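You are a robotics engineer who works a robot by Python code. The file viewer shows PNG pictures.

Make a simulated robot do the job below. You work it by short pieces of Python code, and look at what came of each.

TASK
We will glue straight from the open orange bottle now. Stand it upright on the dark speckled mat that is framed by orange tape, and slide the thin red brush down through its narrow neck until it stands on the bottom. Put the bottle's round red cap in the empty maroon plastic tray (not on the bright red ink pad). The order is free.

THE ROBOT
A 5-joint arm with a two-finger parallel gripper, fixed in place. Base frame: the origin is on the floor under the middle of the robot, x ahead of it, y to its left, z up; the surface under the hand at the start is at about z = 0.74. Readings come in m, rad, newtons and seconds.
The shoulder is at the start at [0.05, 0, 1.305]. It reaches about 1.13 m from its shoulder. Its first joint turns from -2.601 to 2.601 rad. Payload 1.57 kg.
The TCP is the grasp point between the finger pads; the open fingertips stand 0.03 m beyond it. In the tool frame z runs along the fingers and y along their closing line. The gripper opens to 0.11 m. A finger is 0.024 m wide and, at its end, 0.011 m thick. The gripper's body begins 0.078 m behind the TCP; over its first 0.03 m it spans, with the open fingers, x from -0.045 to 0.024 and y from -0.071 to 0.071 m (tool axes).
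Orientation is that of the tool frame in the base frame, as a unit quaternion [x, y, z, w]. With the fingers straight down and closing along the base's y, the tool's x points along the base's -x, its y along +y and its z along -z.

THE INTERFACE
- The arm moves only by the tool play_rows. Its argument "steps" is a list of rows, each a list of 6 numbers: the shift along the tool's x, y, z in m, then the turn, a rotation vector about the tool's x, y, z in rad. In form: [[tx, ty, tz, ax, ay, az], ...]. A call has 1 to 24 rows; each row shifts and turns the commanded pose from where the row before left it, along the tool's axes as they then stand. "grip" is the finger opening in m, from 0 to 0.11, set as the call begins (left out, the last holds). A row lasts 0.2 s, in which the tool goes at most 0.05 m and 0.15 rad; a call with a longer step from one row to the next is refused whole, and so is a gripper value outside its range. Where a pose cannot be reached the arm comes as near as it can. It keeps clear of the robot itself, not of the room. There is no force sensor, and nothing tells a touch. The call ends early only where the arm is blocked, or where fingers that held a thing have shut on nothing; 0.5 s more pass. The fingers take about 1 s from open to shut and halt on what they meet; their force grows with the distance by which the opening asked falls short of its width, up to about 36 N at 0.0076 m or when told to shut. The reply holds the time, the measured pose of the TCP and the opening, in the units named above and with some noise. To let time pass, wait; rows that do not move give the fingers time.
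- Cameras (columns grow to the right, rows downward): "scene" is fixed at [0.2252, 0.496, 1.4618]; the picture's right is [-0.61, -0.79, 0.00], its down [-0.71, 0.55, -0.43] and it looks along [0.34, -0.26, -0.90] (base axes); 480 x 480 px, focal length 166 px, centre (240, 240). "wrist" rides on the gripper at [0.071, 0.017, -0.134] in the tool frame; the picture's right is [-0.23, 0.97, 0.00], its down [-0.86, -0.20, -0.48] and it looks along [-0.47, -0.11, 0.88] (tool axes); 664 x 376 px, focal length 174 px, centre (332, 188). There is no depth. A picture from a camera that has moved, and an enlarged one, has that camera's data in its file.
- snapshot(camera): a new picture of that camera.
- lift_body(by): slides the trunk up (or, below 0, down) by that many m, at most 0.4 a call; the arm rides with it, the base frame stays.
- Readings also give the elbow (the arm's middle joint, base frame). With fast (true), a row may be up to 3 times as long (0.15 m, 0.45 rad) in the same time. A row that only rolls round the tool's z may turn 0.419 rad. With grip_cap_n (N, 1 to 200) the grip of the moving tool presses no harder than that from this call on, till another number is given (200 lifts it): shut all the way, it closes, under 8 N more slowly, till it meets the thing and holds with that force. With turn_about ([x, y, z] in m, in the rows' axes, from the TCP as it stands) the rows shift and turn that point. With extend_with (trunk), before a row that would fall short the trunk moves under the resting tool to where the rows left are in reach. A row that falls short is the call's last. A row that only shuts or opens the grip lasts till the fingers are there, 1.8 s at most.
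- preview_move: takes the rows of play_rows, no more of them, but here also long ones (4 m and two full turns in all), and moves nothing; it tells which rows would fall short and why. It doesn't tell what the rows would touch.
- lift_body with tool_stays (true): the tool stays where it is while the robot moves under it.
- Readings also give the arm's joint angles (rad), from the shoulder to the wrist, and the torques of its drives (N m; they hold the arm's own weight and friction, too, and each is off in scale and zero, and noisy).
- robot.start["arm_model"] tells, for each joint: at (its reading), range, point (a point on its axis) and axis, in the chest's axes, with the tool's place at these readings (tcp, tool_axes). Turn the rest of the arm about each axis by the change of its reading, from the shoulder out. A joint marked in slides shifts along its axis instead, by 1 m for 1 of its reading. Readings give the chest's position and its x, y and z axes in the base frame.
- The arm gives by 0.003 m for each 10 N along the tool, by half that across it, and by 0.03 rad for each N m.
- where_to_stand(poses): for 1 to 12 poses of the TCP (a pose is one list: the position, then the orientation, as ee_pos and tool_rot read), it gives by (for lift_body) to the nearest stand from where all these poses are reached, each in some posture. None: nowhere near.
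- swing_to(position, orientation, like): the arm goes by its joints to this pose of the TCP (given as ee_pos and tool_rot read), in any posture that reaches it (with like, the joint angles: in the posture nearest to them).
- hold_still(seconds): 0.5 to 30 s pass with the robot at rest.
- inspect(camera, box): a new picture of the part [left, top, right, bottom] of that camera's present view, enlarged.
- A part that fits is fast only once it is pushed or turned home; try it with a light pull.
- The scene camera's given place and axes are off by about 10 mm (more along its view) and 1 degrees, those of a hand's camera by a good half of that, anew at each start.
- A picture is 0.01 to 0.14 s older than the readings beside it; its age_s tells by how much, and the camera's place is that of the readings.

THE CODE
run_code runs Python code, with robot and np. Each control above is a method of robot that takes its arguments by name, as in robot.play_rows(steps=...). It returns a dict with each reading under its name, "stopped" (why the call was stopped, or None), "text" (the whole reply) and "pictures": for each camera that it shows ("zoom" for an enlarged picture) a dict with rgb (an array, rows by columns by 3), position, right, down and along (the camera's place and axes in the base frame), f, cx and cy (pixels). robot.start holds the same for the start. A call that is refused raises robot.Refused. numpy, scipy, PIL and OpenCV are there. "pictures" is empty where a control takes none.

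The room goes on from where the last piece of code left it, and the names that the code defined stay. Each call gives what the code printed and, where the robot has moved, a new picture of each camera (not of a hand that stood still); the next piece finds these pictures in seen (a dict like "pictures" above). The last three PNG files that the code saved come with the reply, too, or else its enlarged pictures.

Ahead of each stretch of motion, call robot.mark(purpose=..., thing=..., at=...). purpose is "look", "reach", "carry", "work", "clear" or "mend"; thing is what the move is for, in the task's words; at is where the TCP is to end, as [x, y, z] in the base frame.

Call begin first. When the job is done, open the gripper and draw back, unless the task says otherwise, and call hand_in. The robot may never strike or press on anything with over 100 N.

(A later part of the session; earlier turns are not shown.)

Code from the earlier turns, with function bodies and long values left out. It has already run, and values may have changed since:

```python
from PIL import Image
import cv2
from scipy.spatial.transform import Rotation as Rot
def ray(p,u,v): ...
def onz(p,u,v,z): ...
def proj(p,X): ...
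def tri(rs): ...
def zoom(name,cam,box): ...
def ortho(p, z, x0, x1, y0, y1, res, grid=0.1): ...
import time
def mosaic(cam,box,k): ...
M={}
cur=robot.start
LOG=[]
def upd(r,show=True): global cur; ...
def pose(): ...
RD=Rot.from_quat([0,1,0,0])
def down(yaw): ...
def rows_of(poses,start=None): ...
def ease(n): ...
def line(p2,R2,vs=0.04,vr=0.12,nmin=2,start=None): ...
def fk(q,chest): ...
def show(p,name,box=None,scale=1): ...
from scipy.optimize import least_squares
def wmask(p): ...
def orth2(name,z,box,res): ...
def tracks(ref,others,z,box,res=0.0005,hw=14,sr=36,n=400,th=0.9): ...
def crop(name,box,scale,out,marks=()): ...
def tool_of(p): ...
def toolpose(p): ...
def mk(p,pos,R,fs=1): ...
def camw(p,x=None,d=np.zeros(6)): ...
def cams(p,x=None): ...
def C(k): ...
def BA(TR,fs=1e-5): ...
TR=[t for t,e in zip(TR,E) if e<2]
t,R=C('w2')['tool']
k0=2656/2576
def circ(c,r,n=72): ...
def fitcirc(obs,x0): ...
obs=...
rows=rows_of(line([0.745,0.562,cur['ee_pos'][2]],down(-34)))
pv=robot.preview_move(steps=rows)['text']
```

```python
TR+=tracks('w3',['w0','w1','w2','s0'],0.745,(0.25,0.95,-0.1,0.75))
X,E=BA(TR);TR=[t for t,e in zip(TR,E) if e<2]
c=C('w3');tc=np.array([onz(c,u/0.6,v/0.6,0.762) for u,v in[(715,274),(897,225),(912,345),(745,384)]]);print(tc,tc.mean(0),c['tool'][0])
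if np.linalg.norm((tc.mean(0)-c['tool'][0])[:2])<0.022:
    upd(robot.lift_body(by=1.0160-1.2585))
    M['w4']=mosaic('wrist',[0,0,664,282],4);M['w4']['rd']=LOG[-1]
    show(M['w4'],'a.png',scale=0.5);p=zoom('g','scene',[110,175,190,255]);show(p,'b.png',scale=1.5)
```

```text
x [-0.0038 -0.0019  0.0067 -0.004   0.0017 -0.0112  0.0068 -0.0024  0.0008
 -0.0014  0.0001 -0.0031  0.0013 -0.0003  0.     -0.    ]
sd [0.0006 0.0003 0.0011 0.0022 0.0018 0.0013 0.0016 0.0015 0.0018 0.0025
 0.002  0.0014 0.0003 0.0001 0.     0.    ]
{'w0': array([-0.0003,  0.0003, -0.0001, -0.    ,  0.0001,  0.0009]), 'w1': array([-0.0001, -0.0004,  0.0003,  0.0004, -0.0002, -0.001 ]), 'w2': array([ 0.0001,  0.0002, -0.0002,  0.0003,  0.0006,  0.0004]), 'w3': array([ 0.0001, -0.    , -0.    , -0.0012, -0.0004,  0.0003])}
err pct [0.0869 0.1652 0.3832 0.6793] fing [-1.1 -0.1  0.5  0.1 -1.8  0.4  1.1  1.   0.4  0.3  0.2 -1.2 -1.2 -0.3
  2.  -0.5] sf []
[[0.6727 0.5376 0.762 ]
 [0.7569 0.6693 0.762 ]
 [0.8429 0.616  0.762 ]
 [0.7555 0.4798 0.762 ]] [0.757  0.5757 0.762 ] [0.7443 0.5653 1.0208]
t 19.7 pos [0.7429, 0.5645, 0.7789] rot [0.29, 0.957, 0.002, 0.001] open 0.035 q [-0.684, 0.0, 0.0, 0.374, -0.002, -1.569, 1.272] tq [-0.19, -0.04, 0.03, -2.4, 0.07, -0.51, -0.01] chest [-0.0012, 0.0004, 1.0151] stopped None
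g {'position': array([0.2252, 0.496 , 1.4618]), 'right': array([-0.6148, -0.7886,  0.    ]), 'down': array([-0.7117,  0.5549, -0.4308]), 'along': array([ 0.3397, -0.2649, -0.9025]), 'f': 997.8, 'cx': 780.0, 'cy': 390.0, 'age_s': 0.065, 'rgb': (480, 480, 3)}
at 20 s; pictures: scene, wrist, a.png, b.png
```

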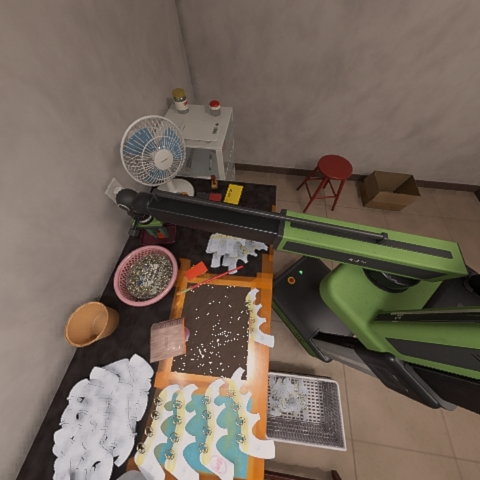

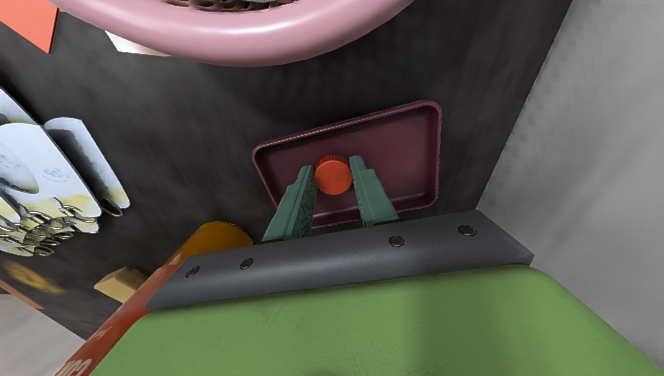

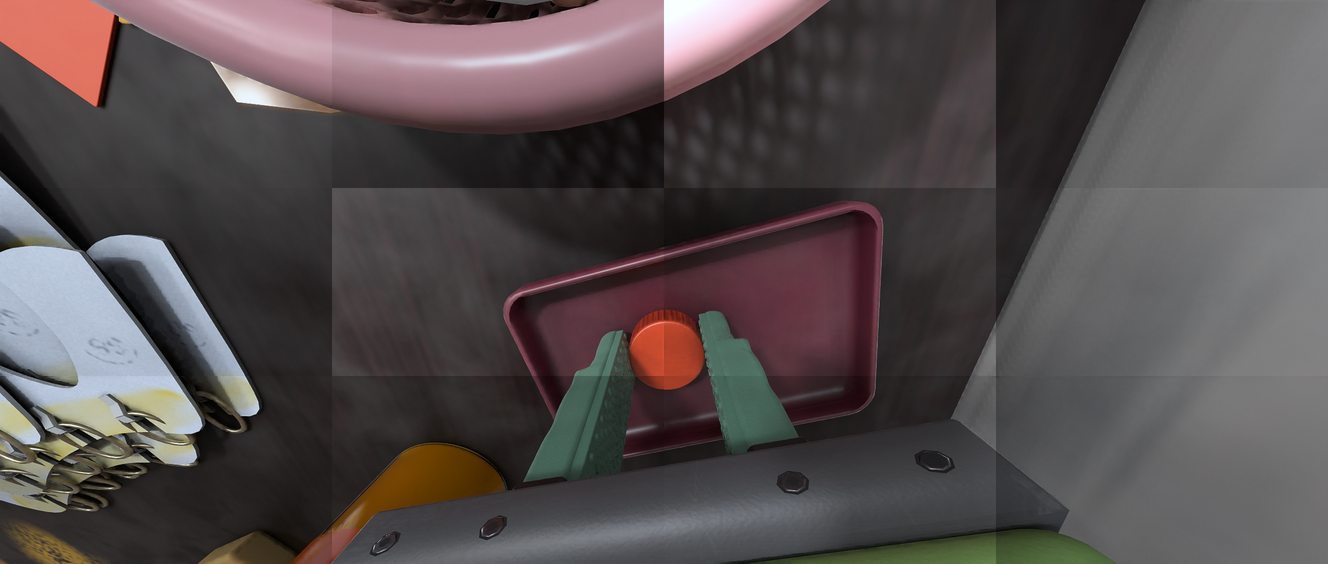

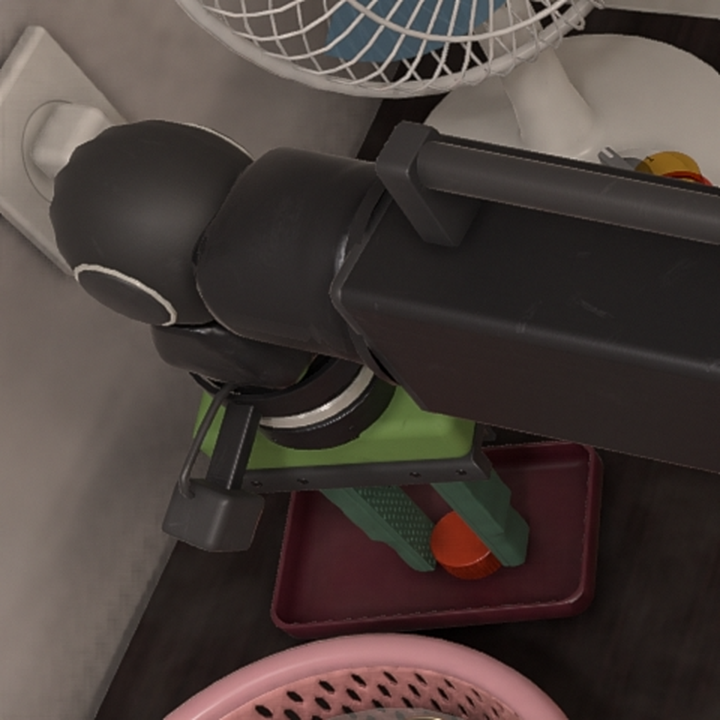

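```python
robot.mark(purpose='clear',thing="the bottle's round red cap",at=[0.744,0.565,1.005])
upd(robot.play_rows(steps=[[0]*6],grip=0.058))
upd(robot.lift_body(by=0.228))
TR+=tracks('w4',['w0','w1','w3','s0'],0.75,(0.25,0.95,-0.1,0.75))
X,E=BA(TR);TR=[t for t,e in zip(TR,E) if e<2]
obs=[(C('s0'),*uv) for uv in[(603,224),(658,227),(630,203),(632,248)]]+[(C('w0'),u*k0,v*k0) for u,v in[(2121,495),(2241,437),(2215,417),(2148,521)]]+[(C('w1'),u*2,v*2) for u,v in[(1075,181),(1142,151),(1124,133),(1094,200)]]+[(C('w3'),u/.6,v/.6) for u,v in[(556,510),(614,525),(577,496),(594,541)]]
rg=fitcirc(obs,[0.71,0.4,0.937,0.018]);print('ring',rg)
def overlay(c,curves,pad=30,size=700):
    P=[np.array([proj(c,x) for x in cv]) for cv in curves];A=np.concatenate(P);lo=A.min(0)-pad;hi=A.max(0)+pad;mid=(lo+hi)/2;h=int((hi-lo).max()/2)
    bx=(int(mid[0])-h,int(mid[1])-h,int(mid[0])+h,int(mid[1])+h);s=size/(2*h)
    a=np.array(Image.fromarray(c['rgb']).crop(bx).resize((size,size),Image.BICUBIC));a=(255*(a/255.)**0.7).astype('u1')
    for q in P:
        for u,v in q: cv2.circle(a,(int(round((u-bx[0])*s-.5)),int(round((v-bx[1])*s-.5))),1,(0,255,255),-1)
    print('box',bx,'scale',s);return a
b=rg[0][:2]
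prof=[(0.744,0.033),(0.885,0.033),(rg[0][2],rg[0][3]),(0.949,0.014)]
cv_=[circ([*b,z],r,36) for z,r in prof]
ims=[overlay(C(k),cv_) for k in('s0','w0','w1','w3')]
show(np.vstack([np.hstack(ims[:2]),np.hstack(ims[2:])]),'a.png')
```

```text
t 20.4 pos [0.7435, 0.565, 0.777] rot [0.29, 0.957, 0.002, 0.001] open 0.058 q [-0.684, 0.0, 0.0, 0.374, -0.002, -1.567, 1.272] tq [-0.01, -0.03, 0.01, 0.03, 0.01, -0.01, -0.01] chest [-0.0002, -0.0004, 1.0148] stopped None
t 23.4 pos [0.7435, 0.5645, 1.0065] rot [0.29, 0.957, 0.002, 0.001] open 0.058 q [-0.684, 0.0, 0.0, 0.374, -0.002, -1.567, 1.272] tq [-0.18, -0.02, 0.02, -0.27, 0.0, 0.01, 0.01] chest [-0.0012, -0.0004, 1.243] stopped None
x [-0.004  -0.0018  0.0067 -0.0033  0.0011 -0.0121  0.0076 -0.003   0.0006
 -0.0023  0.0009 -0.0043  0.0012 -0.0003  0.     -0.    ]
sd [0.0005 0.0003 0.001  0.0019 0.0016 0.0012 0.0015 0.0013 0.0017 0.0022
 0.0017 0.0012 0.0003 0.0001 0.     0.    ]
{'w0': array([-0.0003,  0.0004, -0.0002,  0.0003,  0.0005,  0.0011]), 'w1': array([-0.    , -0.0004,  0.0003,  0.0001,  0.0001, -0.0008]), 'w2': array([-0.0001,  0.    ,  0.0001,  0.0001,  0.0008,  0.0006]), 'w3': array([-0.0003, -0.0005, -0.0002, -0.001 ,  0.0001,  0.0004]), 'w4': array([ 0.0006,  0.0006, -0.    , -0.0005, -0.0008,  0.0001])}
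err pct [0.0918 0.1711 0.3918 0.6759] fing [-1.1 -0.3  0.4 -0.  -1.7  0.6  1.2  1.2  0.5  0.2  0.1 -1.3 -1.2 -0.2
  1.9 -0.4] sf []
ring (array([0.7141, 0.3967, 0.9327, 0.0184]), np.float64(0.000784177920189387))
box (532, 162, 806, 436) scale 2.5547445255474455
box (1790, 164, 2386, 760) scale 1.174496644295302
box (1748, 27, 2362, 641) scale 1.1400651465798046
box (863, 598, 1217, 952) scale 1.9774011299435028
at 23 s; pictures: scene, wrist, a.png
```

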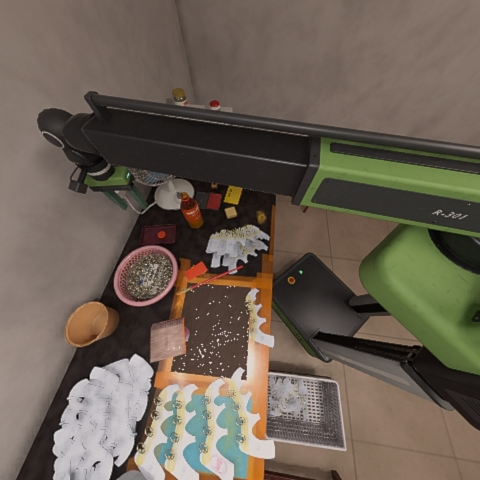

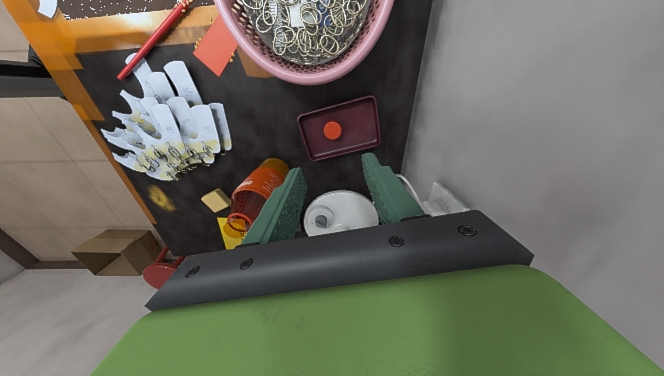

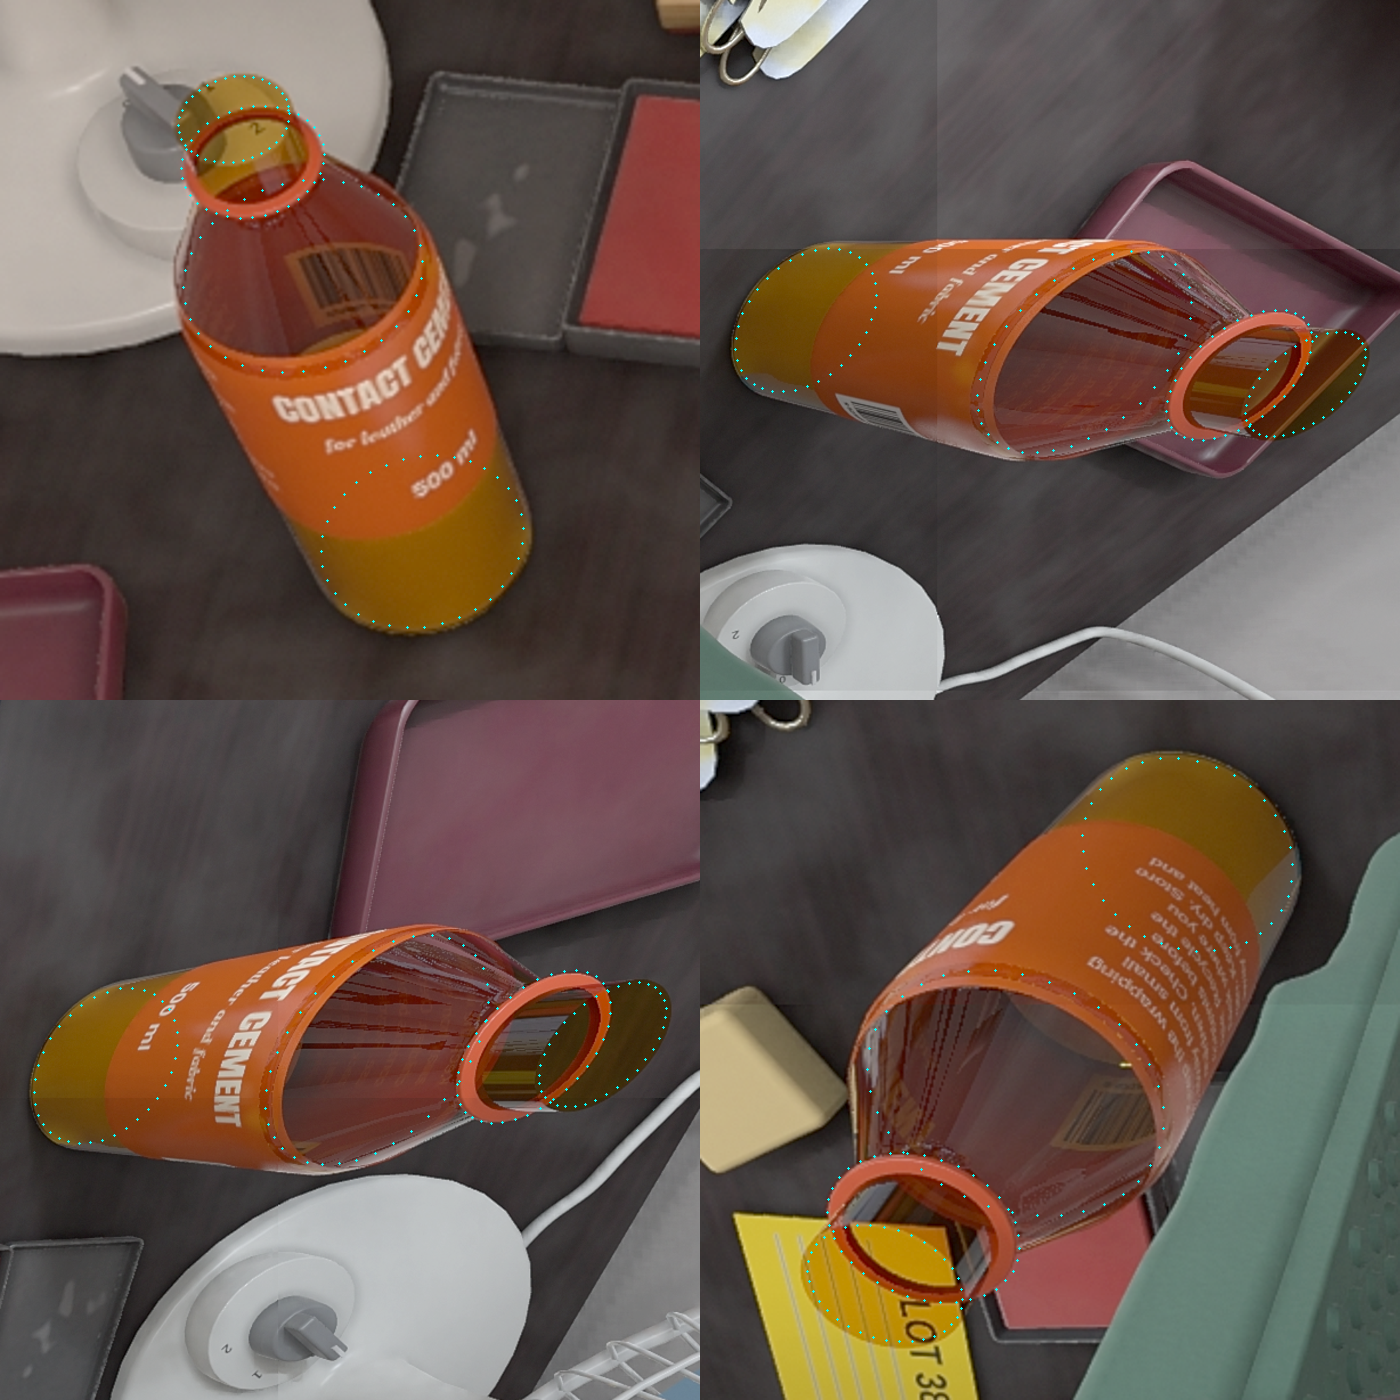

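```python
def now():
    p=robot.snapshot(camera='wrist')['pictures']['wrist'];p['rd']=LOG[-1];return toolpose(p)
st=now();print(st[0])
st=(np.array([0.7437,0.5648,st[0][2]]),st[1])
robot.mark(purpose='reach',thing='the open orange bottle',at=[0.714,0.397,0.884])
rows=rows_of(line([0.7141,0.3967,st[0][2]],down(5),start=st),start=st)
print(len(rows),robot.preview_move(steps=rows)['text'])
upd(robot.play_rows(steps=rows,grip=0.105))
M['w5']=mosaic('wrist',[0,0,664,282],4);M['w5']['rd']=LOG[-1]
TR+=tracks('w5',['w0','w1','w3','w4','s0'],0.745,(0.25,0.95,-0.1,0.75))
X,E=BA(TR);TR=[t for t,e in zip(TR,E) if e<2]
print(C('w5')['tool'][0],C('w5')['tool'][1].apply([0,0,1]))
show(overlay(C('w5'),cv_,pad=150,size=900),'a.png')
```

```text
[0.744  0.5648 1.0058]
8 every row is in reach
t 24.7 pos [0.7346, 0.507, 1.0051] rot [0.178, 0.984, -0.002, 0.0] open 0.1049 q [-0.637, 0.0, 0.0, 0.332, -0.002, -1.573, 0.995] tq [-0.06, -0.01, 0.01, -0.53, -0.05, -0.02, -0.04] chest [-0.0012, -0.0005, 1.2428] stopped None
x [-0.0039 -0.0019  0.0067 -0.0039  0.0017 -0.0121  0.0074 -0.0034  0.0009
 -0.0024  0.0001 -0.0041  0.0013 -0.0003  0.     -0.    ]
sd [0.0005 0.0003 0.001  0.0018 0.0014 0.0011 0.0013 0.0012 0.0015 0.002
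 0.0015 0.0011 0.0003 0.0001 0.     0.    ]
{'w0': array([-0.0003,  0.0004, -0.0001,  0.0003,  0.0008,  0.0008]), 'w1': array([-0.0001, -0.0004,  0.0002,  0.0004,  0.0002, -0.0011]), 'w2': array([-0.0001,  0.    ,  0.0001,  0.0003,  0.001 ,  0.0003]), 'w3': array([-0.0003, -0.0004, -0.0004, -0.0015,  0.0006,  0.0002]), 'w4': array([ 0.0006,  0.0007, -0.    , -0.001 , -0.0008,  0.0002]), 'w5': array([ 0.0001, -0.0003,  0.0002,  0.0006, -0.0009,  0.0014])}
err pct [0.0897 0.1904 0.4166 0.7256] fing [-1.1 -0.3  0.4 -0.1 -1.7  0.6  1.1  1.2  0.4  0.2  0.1 -1.3 -1.1 -0.2
  2.  -0.4] sf []
[0.7345 0.5066 1.0054] [ 0.0002 -0.0031 -1.    ]
box (789, 384, 1371, 966) scale 1.5463917525773196
at 25 s; pictures: scene, wrist, a.png
```

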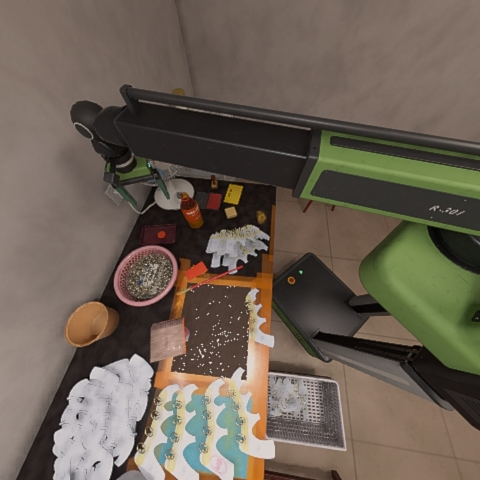

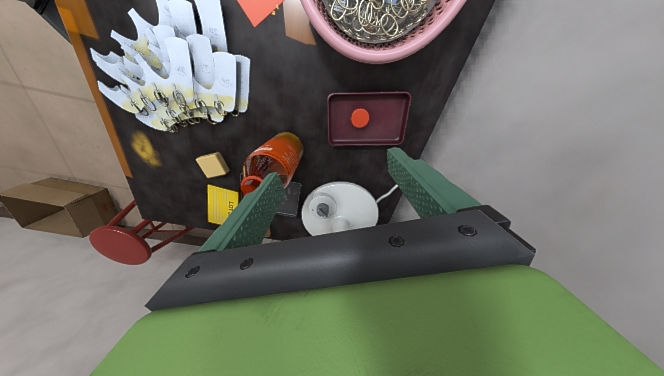

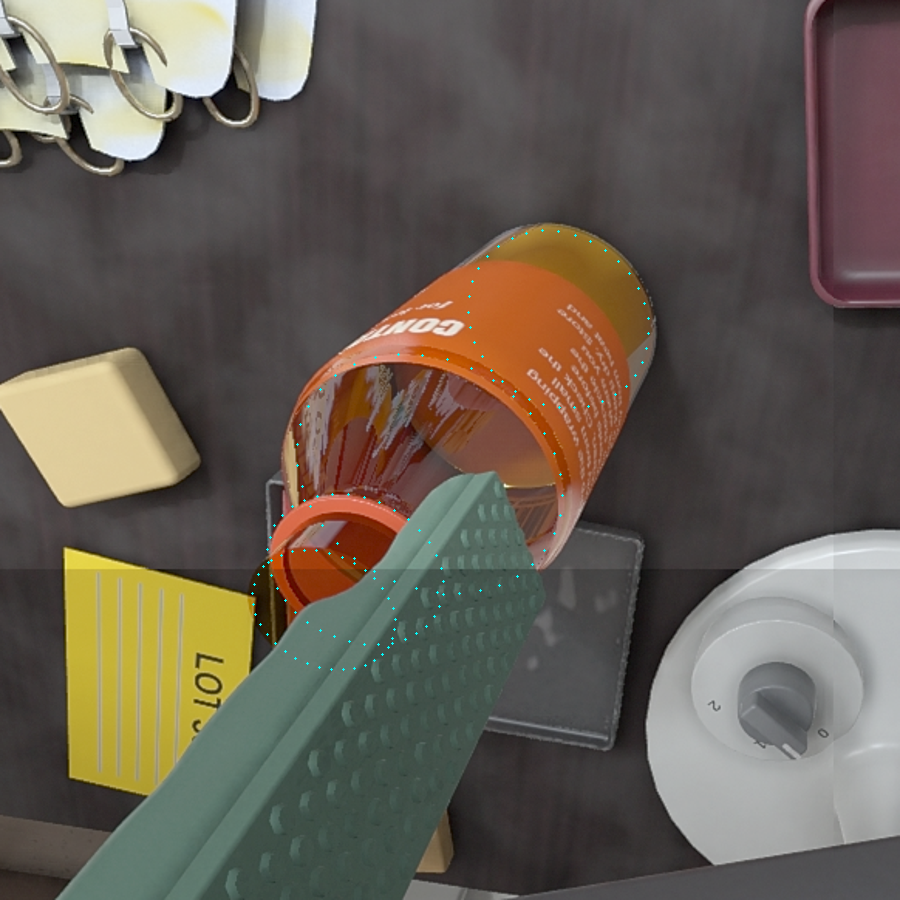

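```python
print(cur['text']);print(np.array(rows))
for l in LOG: print(l['text'].split('\n')[0][:200],'|',l['text'].split('\n')[-1][:300])
```

```text
time_s: 24.7
ee_pos: [0.7346, 0.507, 1.0051]
tool_rot: [0.178, 0.984, -0.002, 0.0]
opening: 0.1049
joint angles: [-0.637, 0.0, 0.0, 0.332, -0.002, -1.573, 0.995]
joint torques: [-0.06, -0.01, 0.01, -0.53, -0.05, -0.02, -0.04]
elbow: [0.6569, 0.4459, 1.2431]
out of reach, approached as far as the arm can: row 4 (row 4: the arm can't take that pose from this posture; short by 0.027 m and 0.105 rad)
joints allow a turn about the tool's z of: [1.92, -4.014]
trunk travel left (down, up): [-0.739, 0.231]
chest position: [-0.0012, -0.0005, 1.2428]
chest axes: [[1.0, 0.0, 0.0001], [0.0, 1.0, 0.0], [-0.0001, 0.0, 1.0]]
[[-0.0058 -0.0131 -0.      0.0003  0.0003 -0.0567]
 [-0.0071 -0.0191 -0.0001  0.0004  0.0004 -0.0804]
 [-0.0066 -0.0234 -0.0001  0.0004  0.0004 -0.0962]
 [-0.0047 -0.0259 -0.0001  0.0005  0.0005 -0.1041]
 [-0.002  -0.0263 -0.      0.0005  0.0005 -0.1041]
 [ 0.0007 -0.0243 -0.      0.0004  0.0004 -0.0962]
 [ 0.0025 -0.0202 -0.      0.0004  0.0004 -0.0804]
 [ 0.0029 -0.014  -0.      0.0003  0.0003 -0.0567]]
time_s: 2.1 | chest axes: [[1.0, 0.0, 0.0002], [0.0, 1.0, -0.0001], [-0.0002, 0.0001, 1.0]]
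time_s: 5.4 | chest axes: [[1.0, 0.0, 0.0001], [0.0, 1.0, -0.0001], [-0.0001, 0.0001, 1.0]]
time_s: 6.1 | chest axes: [[1.0, 0.0, 0.0001], [0.0, 1.0, 0.0], [-0.0001, 0.0, 1.0]]
time_s: 7.2 | chest axes: [[1.0, 0.0, 0.0001], [0.0, 1.0, 0.0], [-0.0001, 0.0, 1.0]]
time_s: 9.3 | chest axes: [[1.0, 0.0, 0.0001], [0.0, 1.0, 0.0], [-0.0001, 0.0, 1.0]]
time_s: 12.8 | chest axes: [[1.0, 0.0, 0.0001], [0.0, 1.0, 0.0], [-0.0001, 0.0, 1.0]]
time_s: 16.5 | chest axes: [[1.0, 0.0, 0.0001], [0.0, 1.0, 0.0], [-0.0001, 0.0, 1.0]]
time_s: 19.7 | chest axes: [[1.0, 0.0, 0.0011], [0.0, 1.0, 0.0007], [-0.0011, -0.0007, 1.0]]
time_s: 20.4 | chest axes: [[1.0, 0.0, -0.0001], [0.0, 1.0, -0.0001], [0.0001, 0.0001, 1.0]]
time_s: 23.4 | chest axes: [[1.0, 0.0, 0.0001], [0.0, 1.0, -0.0001], [-0.0001, 0.0001, 1.0]]
time_s: 24.7 | chest axes: [[1.0, 0.0, 0.0001], [0.0, 1.0, 0.0], [-0.0001, 0.0, 1.0]]
at 25 s; pictures: none, as the robot has not moved
```

```python
def pv(rows):
    return robot.preview_move(steps=[[float(v) for v in r] for r in rows])['text']
for dz in (0.0001,0.0003,0.0006,0.001,0.002,0.003,0.005,0.01):
    print(dz,'|',pv([[0,-0.02,dz,0,0,0]])[:130],'|',pv([[0,-0.02,-dz,0,0,0]])[:130])
print(robot.preview_move(steps=[[0,-0.02,0,0,0,0]]))
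print(pv([[0,-0.02,0,0,0,-0.1]]*10))
```

```text
0.0001 | every row is in reach | every row is in reach
0.0003 | every row is in reach | every row is in reach
0.0006 | every row is in reach | every row is in reach
0.001 | every row is in reach | every row is in reach
0.002 | every row is in reach | every row is in reach
0.003 | would fall short: row 1 (row 1: the arm can't take that pose from this posture; short by 0.01 m and 0.0 rad; no clear posture reac | would fall short: row 1 (row 1: the arm can't take that pose from this posture; short by 0.009 m and 0.0 rad; another posture of t
0.005 | would fall short: row 1 (row 1: the arm can't take that pose from this posture; short by 0.016 m and 0.0 rad; no clear posture rea | would fall short: row 1 (row 1: the arm can't take that pose from this posture; short by 0.011 m and 0.0 rad; no clear posture rea
0.01 | would fall short: row 1 (row 1: the arm can't take that pose from this posture; short by 0.02 m and 0.0 rad; no clear posture reac | would fall short: row 1 (row 1: the arm can't take that pose from this posture; short by 0.02 m and 0.0 rad; no clear posture reac
{'stopped': None, 'text': 'every row is in reach', 'every row is in reach': '', 'pictures': {}}
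would fall short: row 5 (row 5: the arm can't take that pose from this posture; short by 0.019 m and 0.105 rad; no clear posture reaches the last pose from here; with extend_with the robot looks for a place from which the rows are in reach)
at 25 s; pictures: scene, wrist
```

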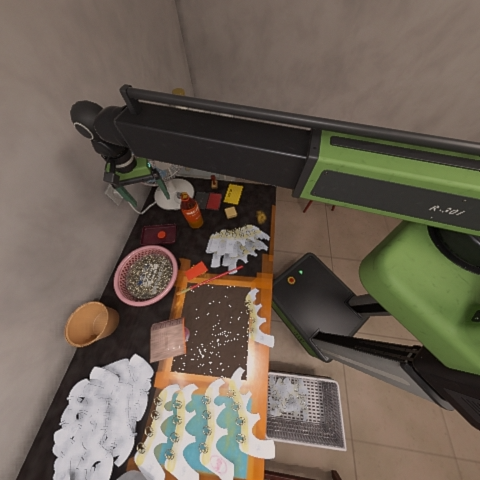

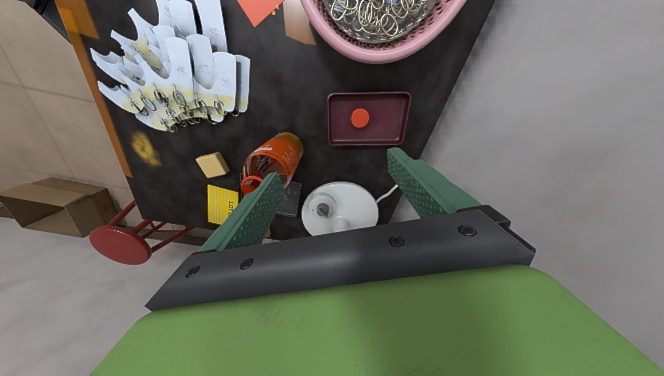

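```python
def fk2(q,zc):
    # ideal model: yaw, slide, roll, pitch, tool roll
    R1=Rot.from_euler('z',-q[0]);w=np.array([0.05,0,zc])+R1.apply([0.5202+q[3],0,0])
    R=R1*Rot.from_euler('x',q[4])*Rot.from_euler('y',-(q[5]+np.pi/2))*Rot.from_euler('z',-q[6])*RD
    return w+R.apply([0,0,0.238]),R
for l in LOG:
    p,R=fk2(l['joint angles'],l['chest position'][2]);print(p-l['ee_pos'],(Rot.from_quat(l['tool_rot'])*R.inv()).as_rotvec())
st=fk2(cur['joint angles'],1.243)
for tz in (-0.0012,-0.0009,-0.0006,-0.0003,0,0.0003,0.0006,0.0009,0.0012):
    rows=rows_of(line([0.7141,0.3967,st[0][2]+tz],down(5),start=st),start=st);print(tz,pv(rows)[:120])
```

```text
[-0.0003 -0.0002 -0.0001] [0.0002 0.0002 0.0017]
[-0.0002 -0.0009  0.    ] [-0.0008 -0.0001  0.0017]
[ 0.0009 -0.001  -0.0003] [ 0.0011 -0.0007  0.0007]
[ 0.0021  0.0008 -0.0005] [ 0.002  -0.0004  0.0007]
[0.0009 0.0006 0.0002] [ 0.002  -0.0004 -0.0028]
[0.0016 0.0011 0.0003] [ 0.002  -0.0004 -0.0028]
[-0.0001  0.     -0.0006] [ 0.0009 -0.0001 -0.0005]
[ 0.0008  0.0004 -0.0018] [ 0.0037 -0.0004 -0.0005]
[ 0.0006  0.0002 -0.0002] [ 0.0024  0.0011 -0.0005]
[ 0.0006  0.0007 -0.0015] [ 0.0024  0.0011 -0.0005]
[ 0.0003 -0.0008 -0.0003] [-0.001   0.0001  0.0001]
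-0.0012 would fall short: row 3 (row 3: the arm can't take that pose from this posture; short by 0.01 m and 0.035 rad; no clear 
-0.0009 would fall short: row 3 (row 3: the arm can't take that pose from this posture; short by 0.01 m and 0.035 rad; no clear 
-0.0006 would fall short: row 3 (row 3: the arm can't take that pose from this posture; short by 0.009 m and 0.035 rad; no clear
-0.0003 would fall short: row 4 (row 4: the arm can't take that pose from this posture; short by 0.025 m and 0.105 rad; no clear
0 would fall short: row 4 (row 4: the arm can't take that pose from this posture; short by 0.013 m and 0.052 rad; no clear
0.0003 would fall short: row 5 (row 5: the arm can't take that pose from this posture; short by 0.016 m and 0.07 rad; no clear 
0.0006 would fall short: row 5 (row 5: the arm can't take that pose from this posture; short by 0.009 m and 0.035 rad; no clear
0.0009 would fall short: row 5 (row 5: the arm can't take that pose from this posture; short by 0.008 m and 0.035 rad; no clear
0.0012 every row is in reach
at 25 s; pictures: scene, wrist
```

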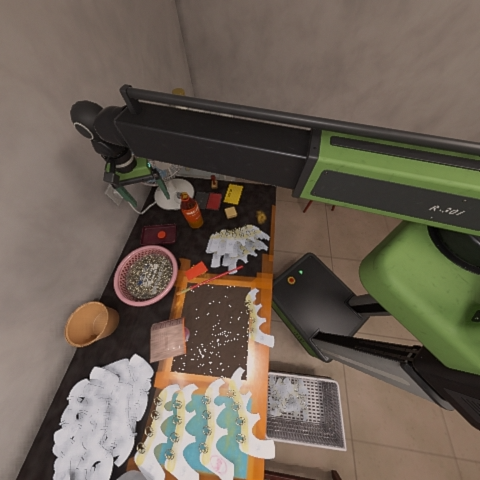

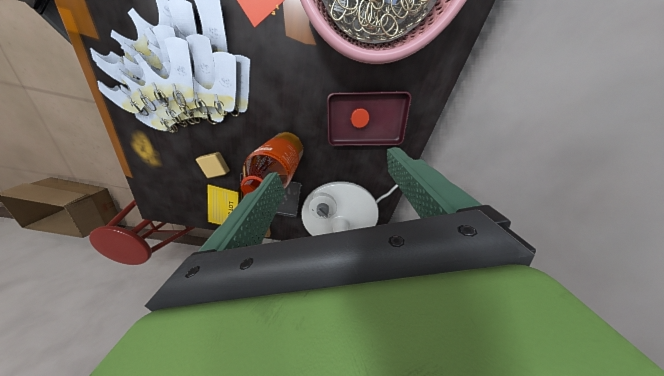

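```python
ok=lambda rows:pv(rows).startswith('every')
t0=time.time()
tzs=np.arange(-0.001,0.0071,0.0005)
print(tzs)
print(''.join('#' if ok(rows_of(line([0.7141,0.3967,st[0][2]+tz],down(5),start=st),start=st)) else '.' for tz in tzs),time.time()-t0)
dzs=np.arange(-0.006,0.0061,0.0005)
for n in (1,5):
  for d in ([0,-0.1],[0.1,0],[0,0.04],[-0.04,0],[0,0]):
    print(n,d,''.join('#' if ok([[d[0]/n,d[1]/n,dz/n,0,0,0]]*n) else '.' for dz in dzs))
print(time.time()-t0)
```

```text
[-0.001  -0.0005  0.      0.0005  0.001   0.0015  0.002   0.0025  0.003
  0.0035  0.004   0.0045  0.005   0.0055  0.006   0.0065  0.007 ]
.....#########... 3.857328176498413
1 [0, -0.1] ....##########...........
1 [0.1, 0] ...##########............
1 [0, 0.04] .......##########........
1 [-0.04, 0] .......##########........
1 [0, 0] .....############........
5 [0, -0.1] .##########..............
5 [0.1, 0] ##########...............
5 [0, 0.04] .##########..............
5 [-0.04, 0] .##########..............
5 [0, 0] .##############.....#....
57.04943108558655
at 25 s; pictures: scene, wrist
```

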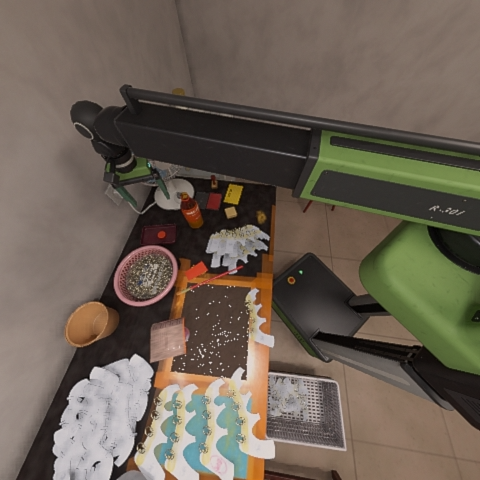

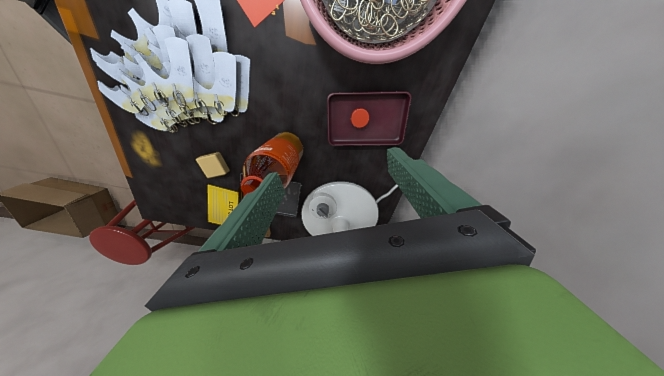

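```python
dzs=np.arange(-0.012,0.0061,0.001);print(dzs)
for n in (1,2,3,5,8,12):
    print(n,''.join('#' if ok([[0,-0.04/n,dz/n,0,0,0]]*n) else '.' for dz in dzs))
print(pv([[0]*6]*24))
print(pv([[0,-0.004,0,0,0,0]]*24))
print(pv([[0,0.004,0,0,0,0]]*10))
print(pv([[0.004,0,0,0,0,0]]*24))
```

```text
[-0.012 -0.011 -0.01  -0.009 -0.008 -0.007 -0.006 -0.005 -0.004 -0.003
 -0.002 -0.001  0.     0.001  0.002  0.003  0.004  0.005  0.006]
1 ..........#####....
2 .........#####.....
3 ........#####......
5 .......#####.......
8 .......####........
12 .......####........
every row is in reach
would fall short: row 5 (row 5: the arm can't take that pose from this posture; short by 0.005 m and 0.0 rad; no clear posture reaches the last pose from here; with extend_with the robot looks for a place from which the rows are in reach)
would fall short: row 5 (row 5: the arm is stretched; short by 0.005 m and 0.0 rad; no clear posture reaches the last pose from here; with extend_with the robot looks for a place from which the rows are in reach)
would fall short: row 5 (row 5: the arm can't take that pose from this posture; short by 0.006 m and 0.0 rad; no clear posture reaches the last pose from here; with extend_with the robot looks for a place from which the rows are in reach)
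at 25 s; pictures: scene, wrist
```

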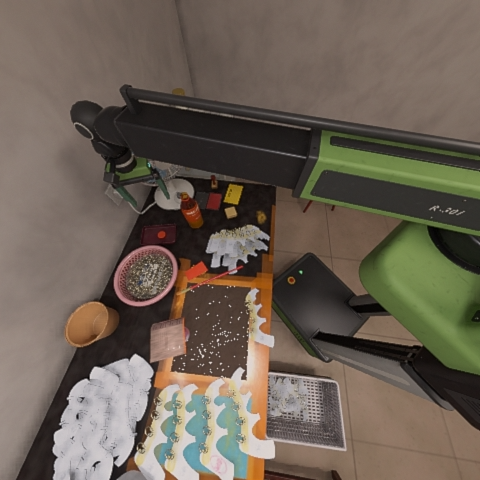

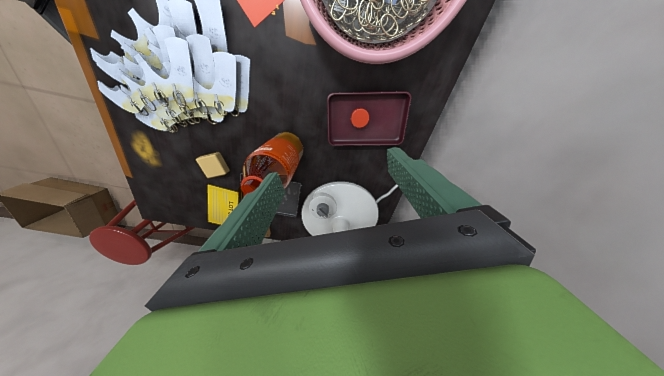

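```python
def ik2(p,R,q0):
    def f(v):
        pp,RR=fk2([v[0],0,0,*v[1:5]],v[5]);return np.r_[pp-p,0.3*(RR*R.inv()).as_rotvec()]
    s=least_squares(f,[q0[0],*q0[3:],1.1]);v=s.x
    return [float(a) for a in (v[0],0,0,*v[1:5])],float(v[5])
def swing(xy,R,like=None):
    z=cur['chest position'][2]+R.apply([0,0,0.238])[2];p=np.array([xy[0],xy[1],z])
    q,_=ik2(p,R,like or cur['joint angles']);print('goal',p,np.round(q,3))
    r=upd(robot.swing_to(position=[float(v) for v in p],orientation=[float(v) for v in R.as_quat()],like=q));extra(r);return r
def extra(r):
    for l in r['text'].split('\n'):
        if not l.startswith(('time_s','ee_pos','tool_rot','opening','joint','elbow','trunk tr','chest')): print('  >>',l)
swing([0.7141,0.3967],down(5))
M['w6']=mosaic('wrist',[0,0,664,282],4);M['w6']['rd']=LOG[-1]
TR+=tracks('w6',['w0','w1','w3','w5','s0'],0.745,(0.25,0.95,-0.1,0.75))
X,E=BA(TR);TR=[t for t,e in zip(TR,E) if e<2]
print(C('w6')['tool'][0],C('w6')['tool'][1].apply([0,0,1]))
show(overlay(C('w6'),cv_,pad=150,size=900),'a.png')
```

```text
goal [0.7141 0.3967 1.0048] [-0.538  0.     0.     0.253 -0.    -1.571  0.451]
t 25.9 pos [0.7136, 0.3962, 1.005] rot [-0.045, 0.999, 0.001, 0.0] open 0.1049 q [-0.538, 0.0, 0.0, 0.253, 0.002, -1.569, 0.449] tq [-0.42, -0.02, 0.02, -0.07, -0.05, -0.07, 0.05] chest [-0.0011, -0.0004, 1.2428] stopped None
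x [-0.0039 -0.0019  0.0069 -0.0041  0.0016 -0.0122  0.0072 -0.0033  0.0004
 -0.0019  0.0003 -0.0042  0.0012 -0.0003 -0.     -0.    ]
sd [0.0005 0.0003 0.001  0.0017 0.0013 0.0011 0.0012 0.0011 0.0014 0.0018
 0.0014 0.001  0.0003 0.0001 0.     0.    ]
{'w0': array([-0.0003,  0.0004, -0.0002, -0.0001,  0.001 ,  0.0009]), 'w1': array([-0.0001, -0.0004,  0.0002,  0.0001,  0.0004, -0.0011]), 'w2': array([-0.0001, -0.    ,  0.    ,  0.0001,  0.0011,  0.0003]), 'w3': array([-0.0003, -0.0004, -0.0006, -0.0014,  0.0007,  0.0002]), 'w4': array([ 0.0006,  0.0007, -0.0001, -0.0008, -0.0007,  0.0001]), 'w5': array([ 0.0001, -0.0004,  0.0002,  0.0009, -0.0008,  0.0014]), 'w6': array([ 0.0001,  0.0001,  0.0005,  0.0006, -0.0007, -0.0001])}
err pct [0.0929 0.1931 0.4042 0.7042] fing [-1.2 -0.3  0.4 -0.1 -1.7  0.6  1.2  1.2  0.5  0.2  0.1 -1.3 -1.2 -0.1
  1.9 -0.4] sf []
[0.7141 0.3965 1.0053] [ 0.0006  0.0013 -1.    ]
box (1058, 299, 1604, 845) scale 1.6483516483516483
at 26 s; pictures: scene, wrist, a.png
```

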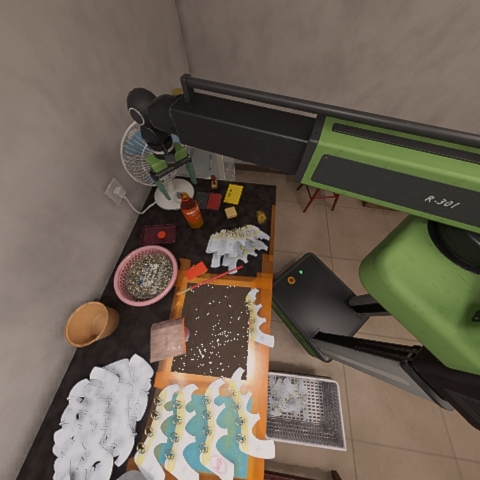

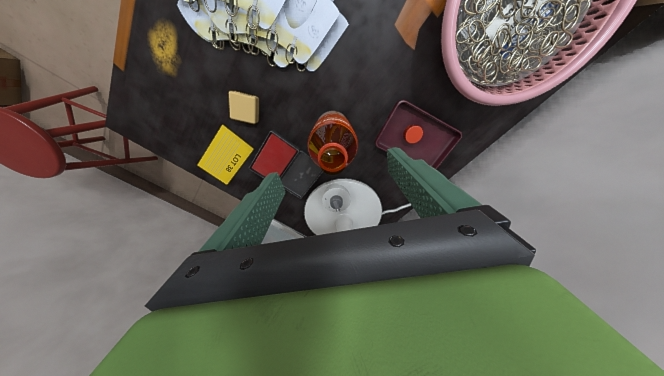

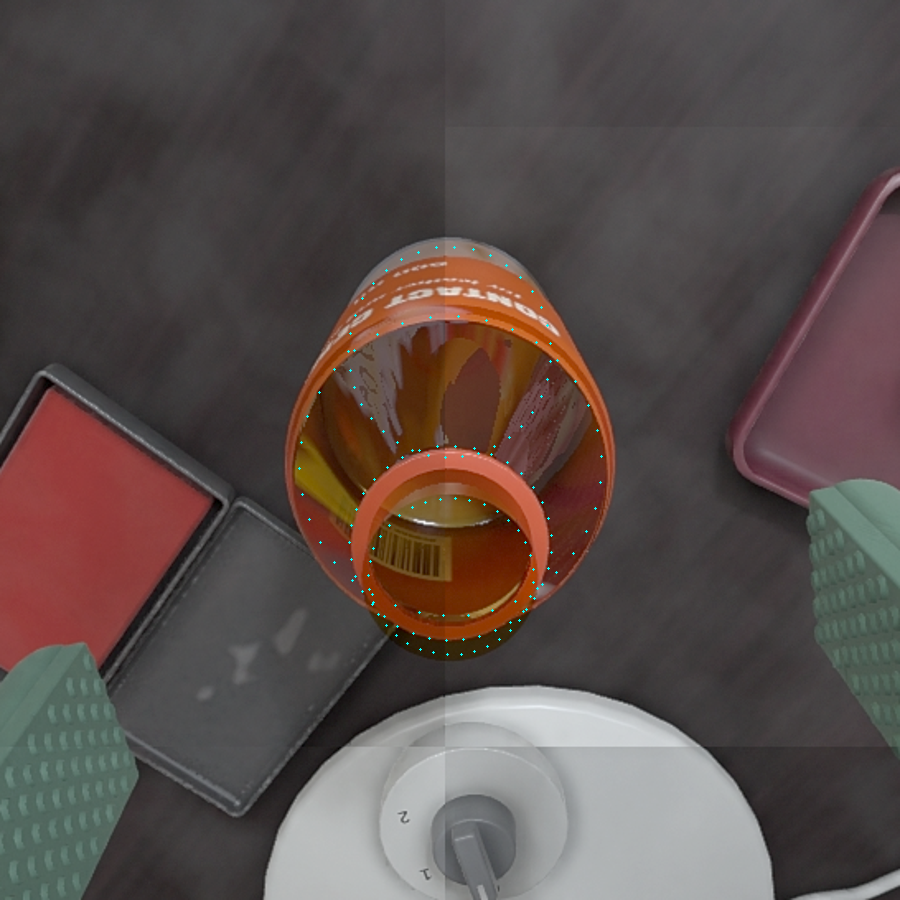

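```python
extra(upd(robot.lift_body(by=0.884-1.005)))
if abs(cur['ee_pos'][2]-0.884)<0.003:
    extra(upd(robot.play_rows(steps=[[0]*6],grip=0.0,grip_cap_n=22)))
    M['w7']=mosaic('wrist',[0,0,664,282],4);M['w7']['rd']=LOG[-1]
    show(M['w7'],'a.png',scale=0.5);p=zoom('g','scene',[150,155,230,235]);show(p,'b.png',scale=1.5)
```

```text
t 27.9 pos [0.7142, 0.3956, 0.886] rot [-0.043, 0.999, -0.001, 0.0] open 0.1049 q [-0.539, 0.0, 0.0, 0.253, 0.0, -1.573, 0.452] tq [-0.01, -0.01, 0.01, 0.25, 0.02, -0.01, 0.0] chest [0.0002, -0.0011, 1.1229] stopped None
t 29.6 pos [0.7139, 0.3955, 0.886] rot [-0.043, 0.999, 0.0, 0.0] open 0.0705 q [-0.539, 0.0, 0.0, 0.253, 0.0, -1.571, 0.452] tq [-0.07, -0.02, 0.02, -0.19, 0.08, -0.01, -0.01] chest [0.0002, -0.0011, 1.1229] stopped None
g {'position': array([0.2252, 0.496 , 1.4618]), 'right': array([-0.6148, -0.7886,  0.    ]), 'down': array([-0.7117,  0.5549, -0.4308]), 'along': array([ 0.3397, -0.2649, -0.9025]), 'f': 997.8, 'cx': 540.0, 'cy': 510.0, 'age_s': 0.059, 'rgb': (480, 480, 3)}
at 30 s; pictures: scene, wrist, a.png, b.png
```

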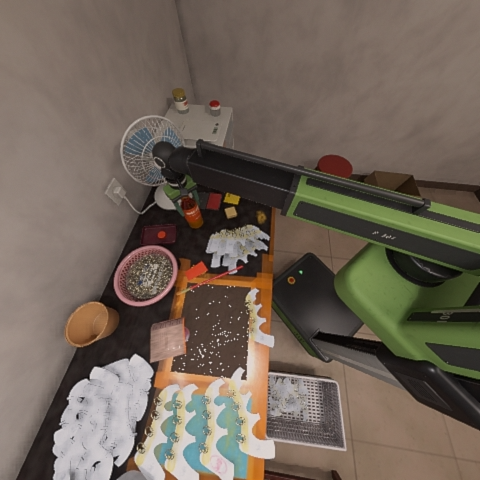

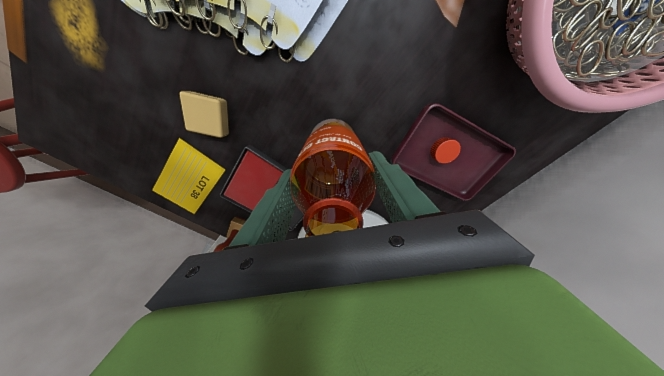

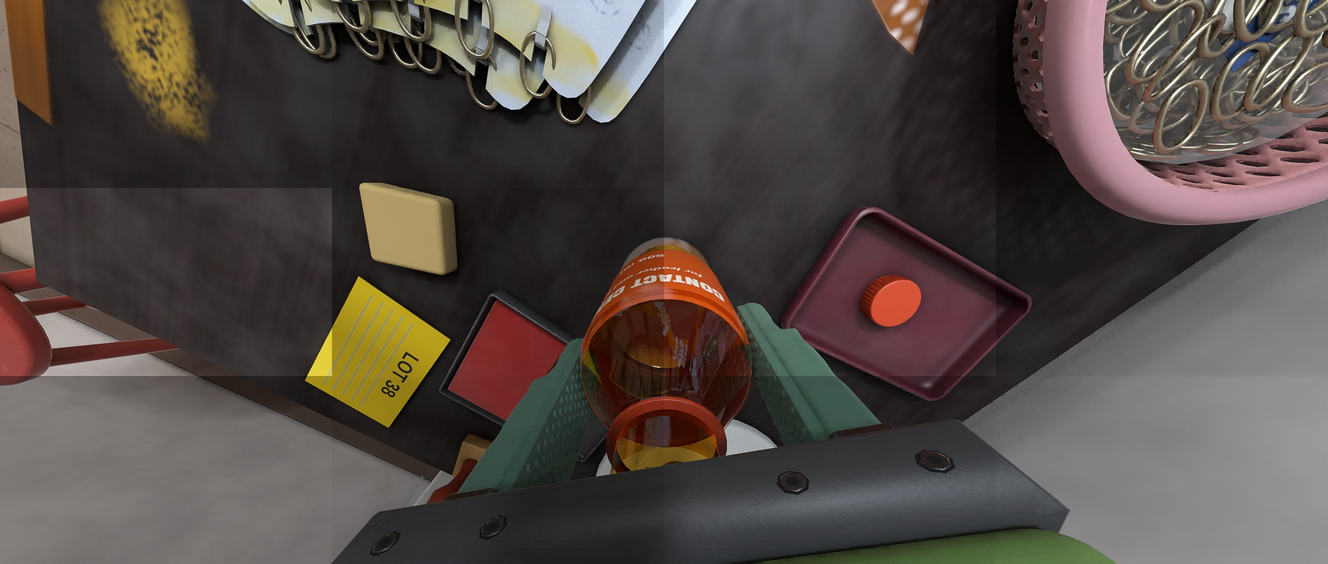

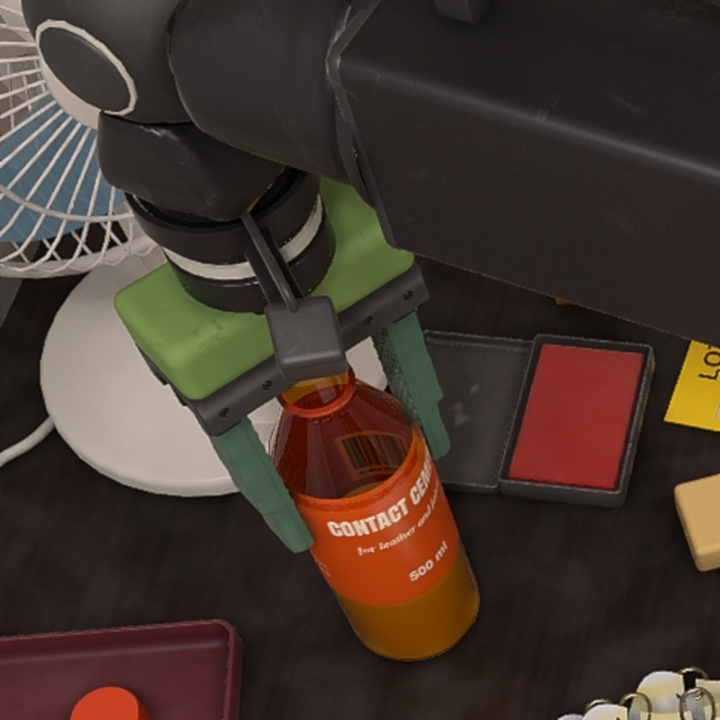

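```python
robot.mark(purpose='carry',thing='the open orange bottle',at=[0.262,0.585,0.887])
extra(upd(robot.lift_body(by=0.075)))
def band(make,tzs=np.arange(-0.007,0.0071,0.001)):
    g=np.array([ok(make(tz)) for tz in tzs]);print(''.join('#' if a else '.' for a in g));return float(np.median(tzs[g])) if g.any() else None
st=fk2(cur['joint angles'],cur['chest position'][2])
mkrows=lambda tz:rows_of(line([0.262,0.585,st[0][2]+tz],down(55),vs=0.036,start=st),start=st)
tz=band(mkrows);print(tz,len(mkrows(0)))
def mkrows2(tz):
    L=line([0.262,0.585,st[0][2]],down(55),vs=0.036,start=st)
    return rows_of([(p+[0,0,tz*min(1,(i+1)/5)],R) for i,(p,R) in enumerate(L)],start=st)
tz2=band(mkrows2);print(tz2)
p=zoom('g','wrist',[249,94,415,282]);show(p,'a.png');p=zoom('g','scene',[145,145,225,225]);show(p,'b.png',scale=1.5)
```

```text
t 31.0 pos [0.7131, 0.3962, 0.9605] rot [-0.043, 0.999, -0.001, 0.0] open 0.0705 q [-0.539, 0.0, 0.0, 0.253, 0.0, -1.573, 0.452] tq [-0.05, -0.02, 0.02, 0.38, 0.01, 0.03, 0.01] chest [0.001, -0.0003, 1.1976] stopped None
......##.......
-0.0005 17
......##.......
-0.0005
g {'position': array([0.6418, 0.4075, 1.0951]), 'right': array([ 0.1433,  0.9897, -0.0017]), 'down': array([ 0.8697, -0.1251,  0.4776]), 'along': array([ 0.4724, -0.0699, -0.8786]), 'f': 347.7, 'cx': 332.0, 'cy': 188.0, 'age_s': 0.052, 'rgb': (376, 664, 3)}
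g {'position': array([0.2252, 0.496 , 1.4618]), 'right': array([-0.6148, -0.7886,  0.    ]), 'down': array([-0.7117,  0.5549, -0.4308]), 'along': array([ 0.3397, -0.2649, -0.9025]), 'f': 997.8, 'cx': 570.0, 'cy': 570.0, 'age_s': 0.06, 'rgb': (480, 480, 3)}
at 31 s; pictures: scene, wrist, a.png, b.png
```

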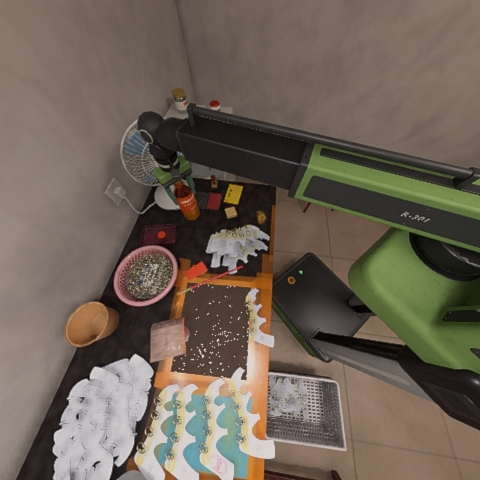

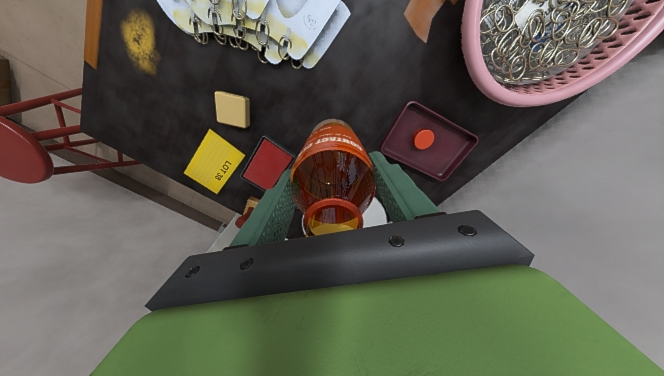

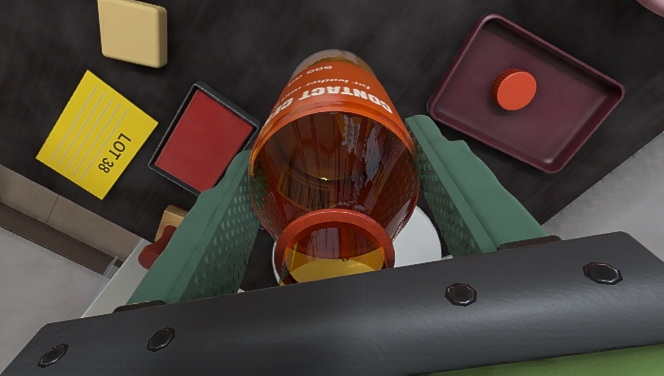

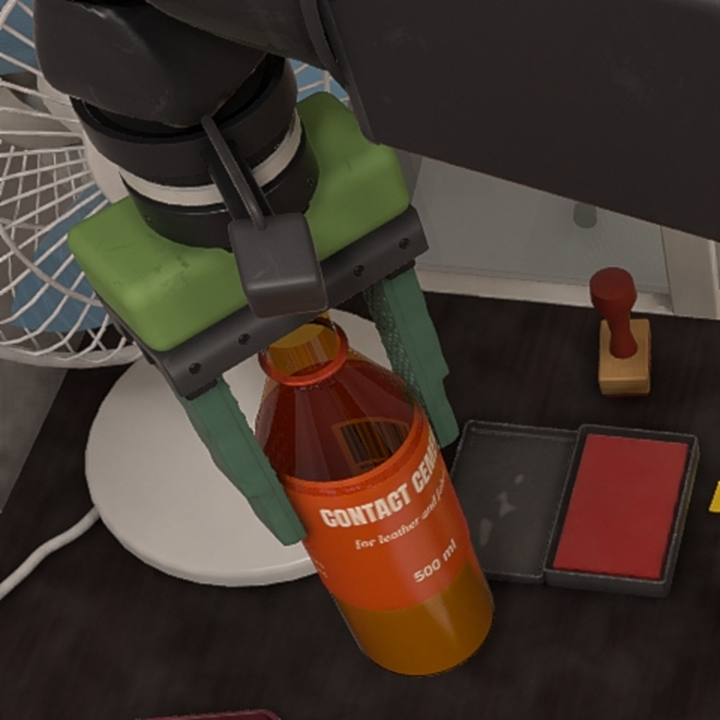

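```python
def centre(L,st,idx=None):
    L=[(np.array(p,float),R) for p,R in L];offs=[];wid=[];o=0
    for i in range(len(L)):
        f=lambda dz:ok(rows_of(L[:i]+[(L[i][0]+[0,0,dz],L[i][1])],start=st))
        seed=next((o+d for d in (0,0.002,-0.002,0.004,-0.004) if f(o+d)),None)
        if seed is None: print('no band at row',i+1);return None
        e=[]
        for sg in (1,-1):
            a,b=seed,seed+sg*0.0064
            for _ in range(4):
                m=(a+b)/2
                if f(m): a=m
                else: b=m
            e.append((a+b)/2)
        o=np.mean(e);offs.append(o);wid.append(e[0]-e[1]);L[i]=(L[i][0]+[0,0,o],L[i][1])
    print('off',np.round(np.array(offs)*1e3,1),'wid',np.round(np.array(wid)*1e3,1));return L
L=centre(line([0.262,0.585,st[0][2]],down(55),vs=0.036,start=st),st)
rows=rows_of(L,start=st);print(pv(rows))
```

```text
off [-0.4 -0.6  0.2  0.2  1.4  1.4  1.   0.4  1.2  0.6  0.8  0.2 -0.6 -1.6
 -1.2 -2.2 -1.6] wid [5.2 4.8 5.2 5.2 5.2 5.2 5.2 4.8 5.2 4.8 4.8 4.8 5.2 4.8 5.2 4.8 4.8]
every row is in reach
at 31 s; pictures: scene, wrist
```

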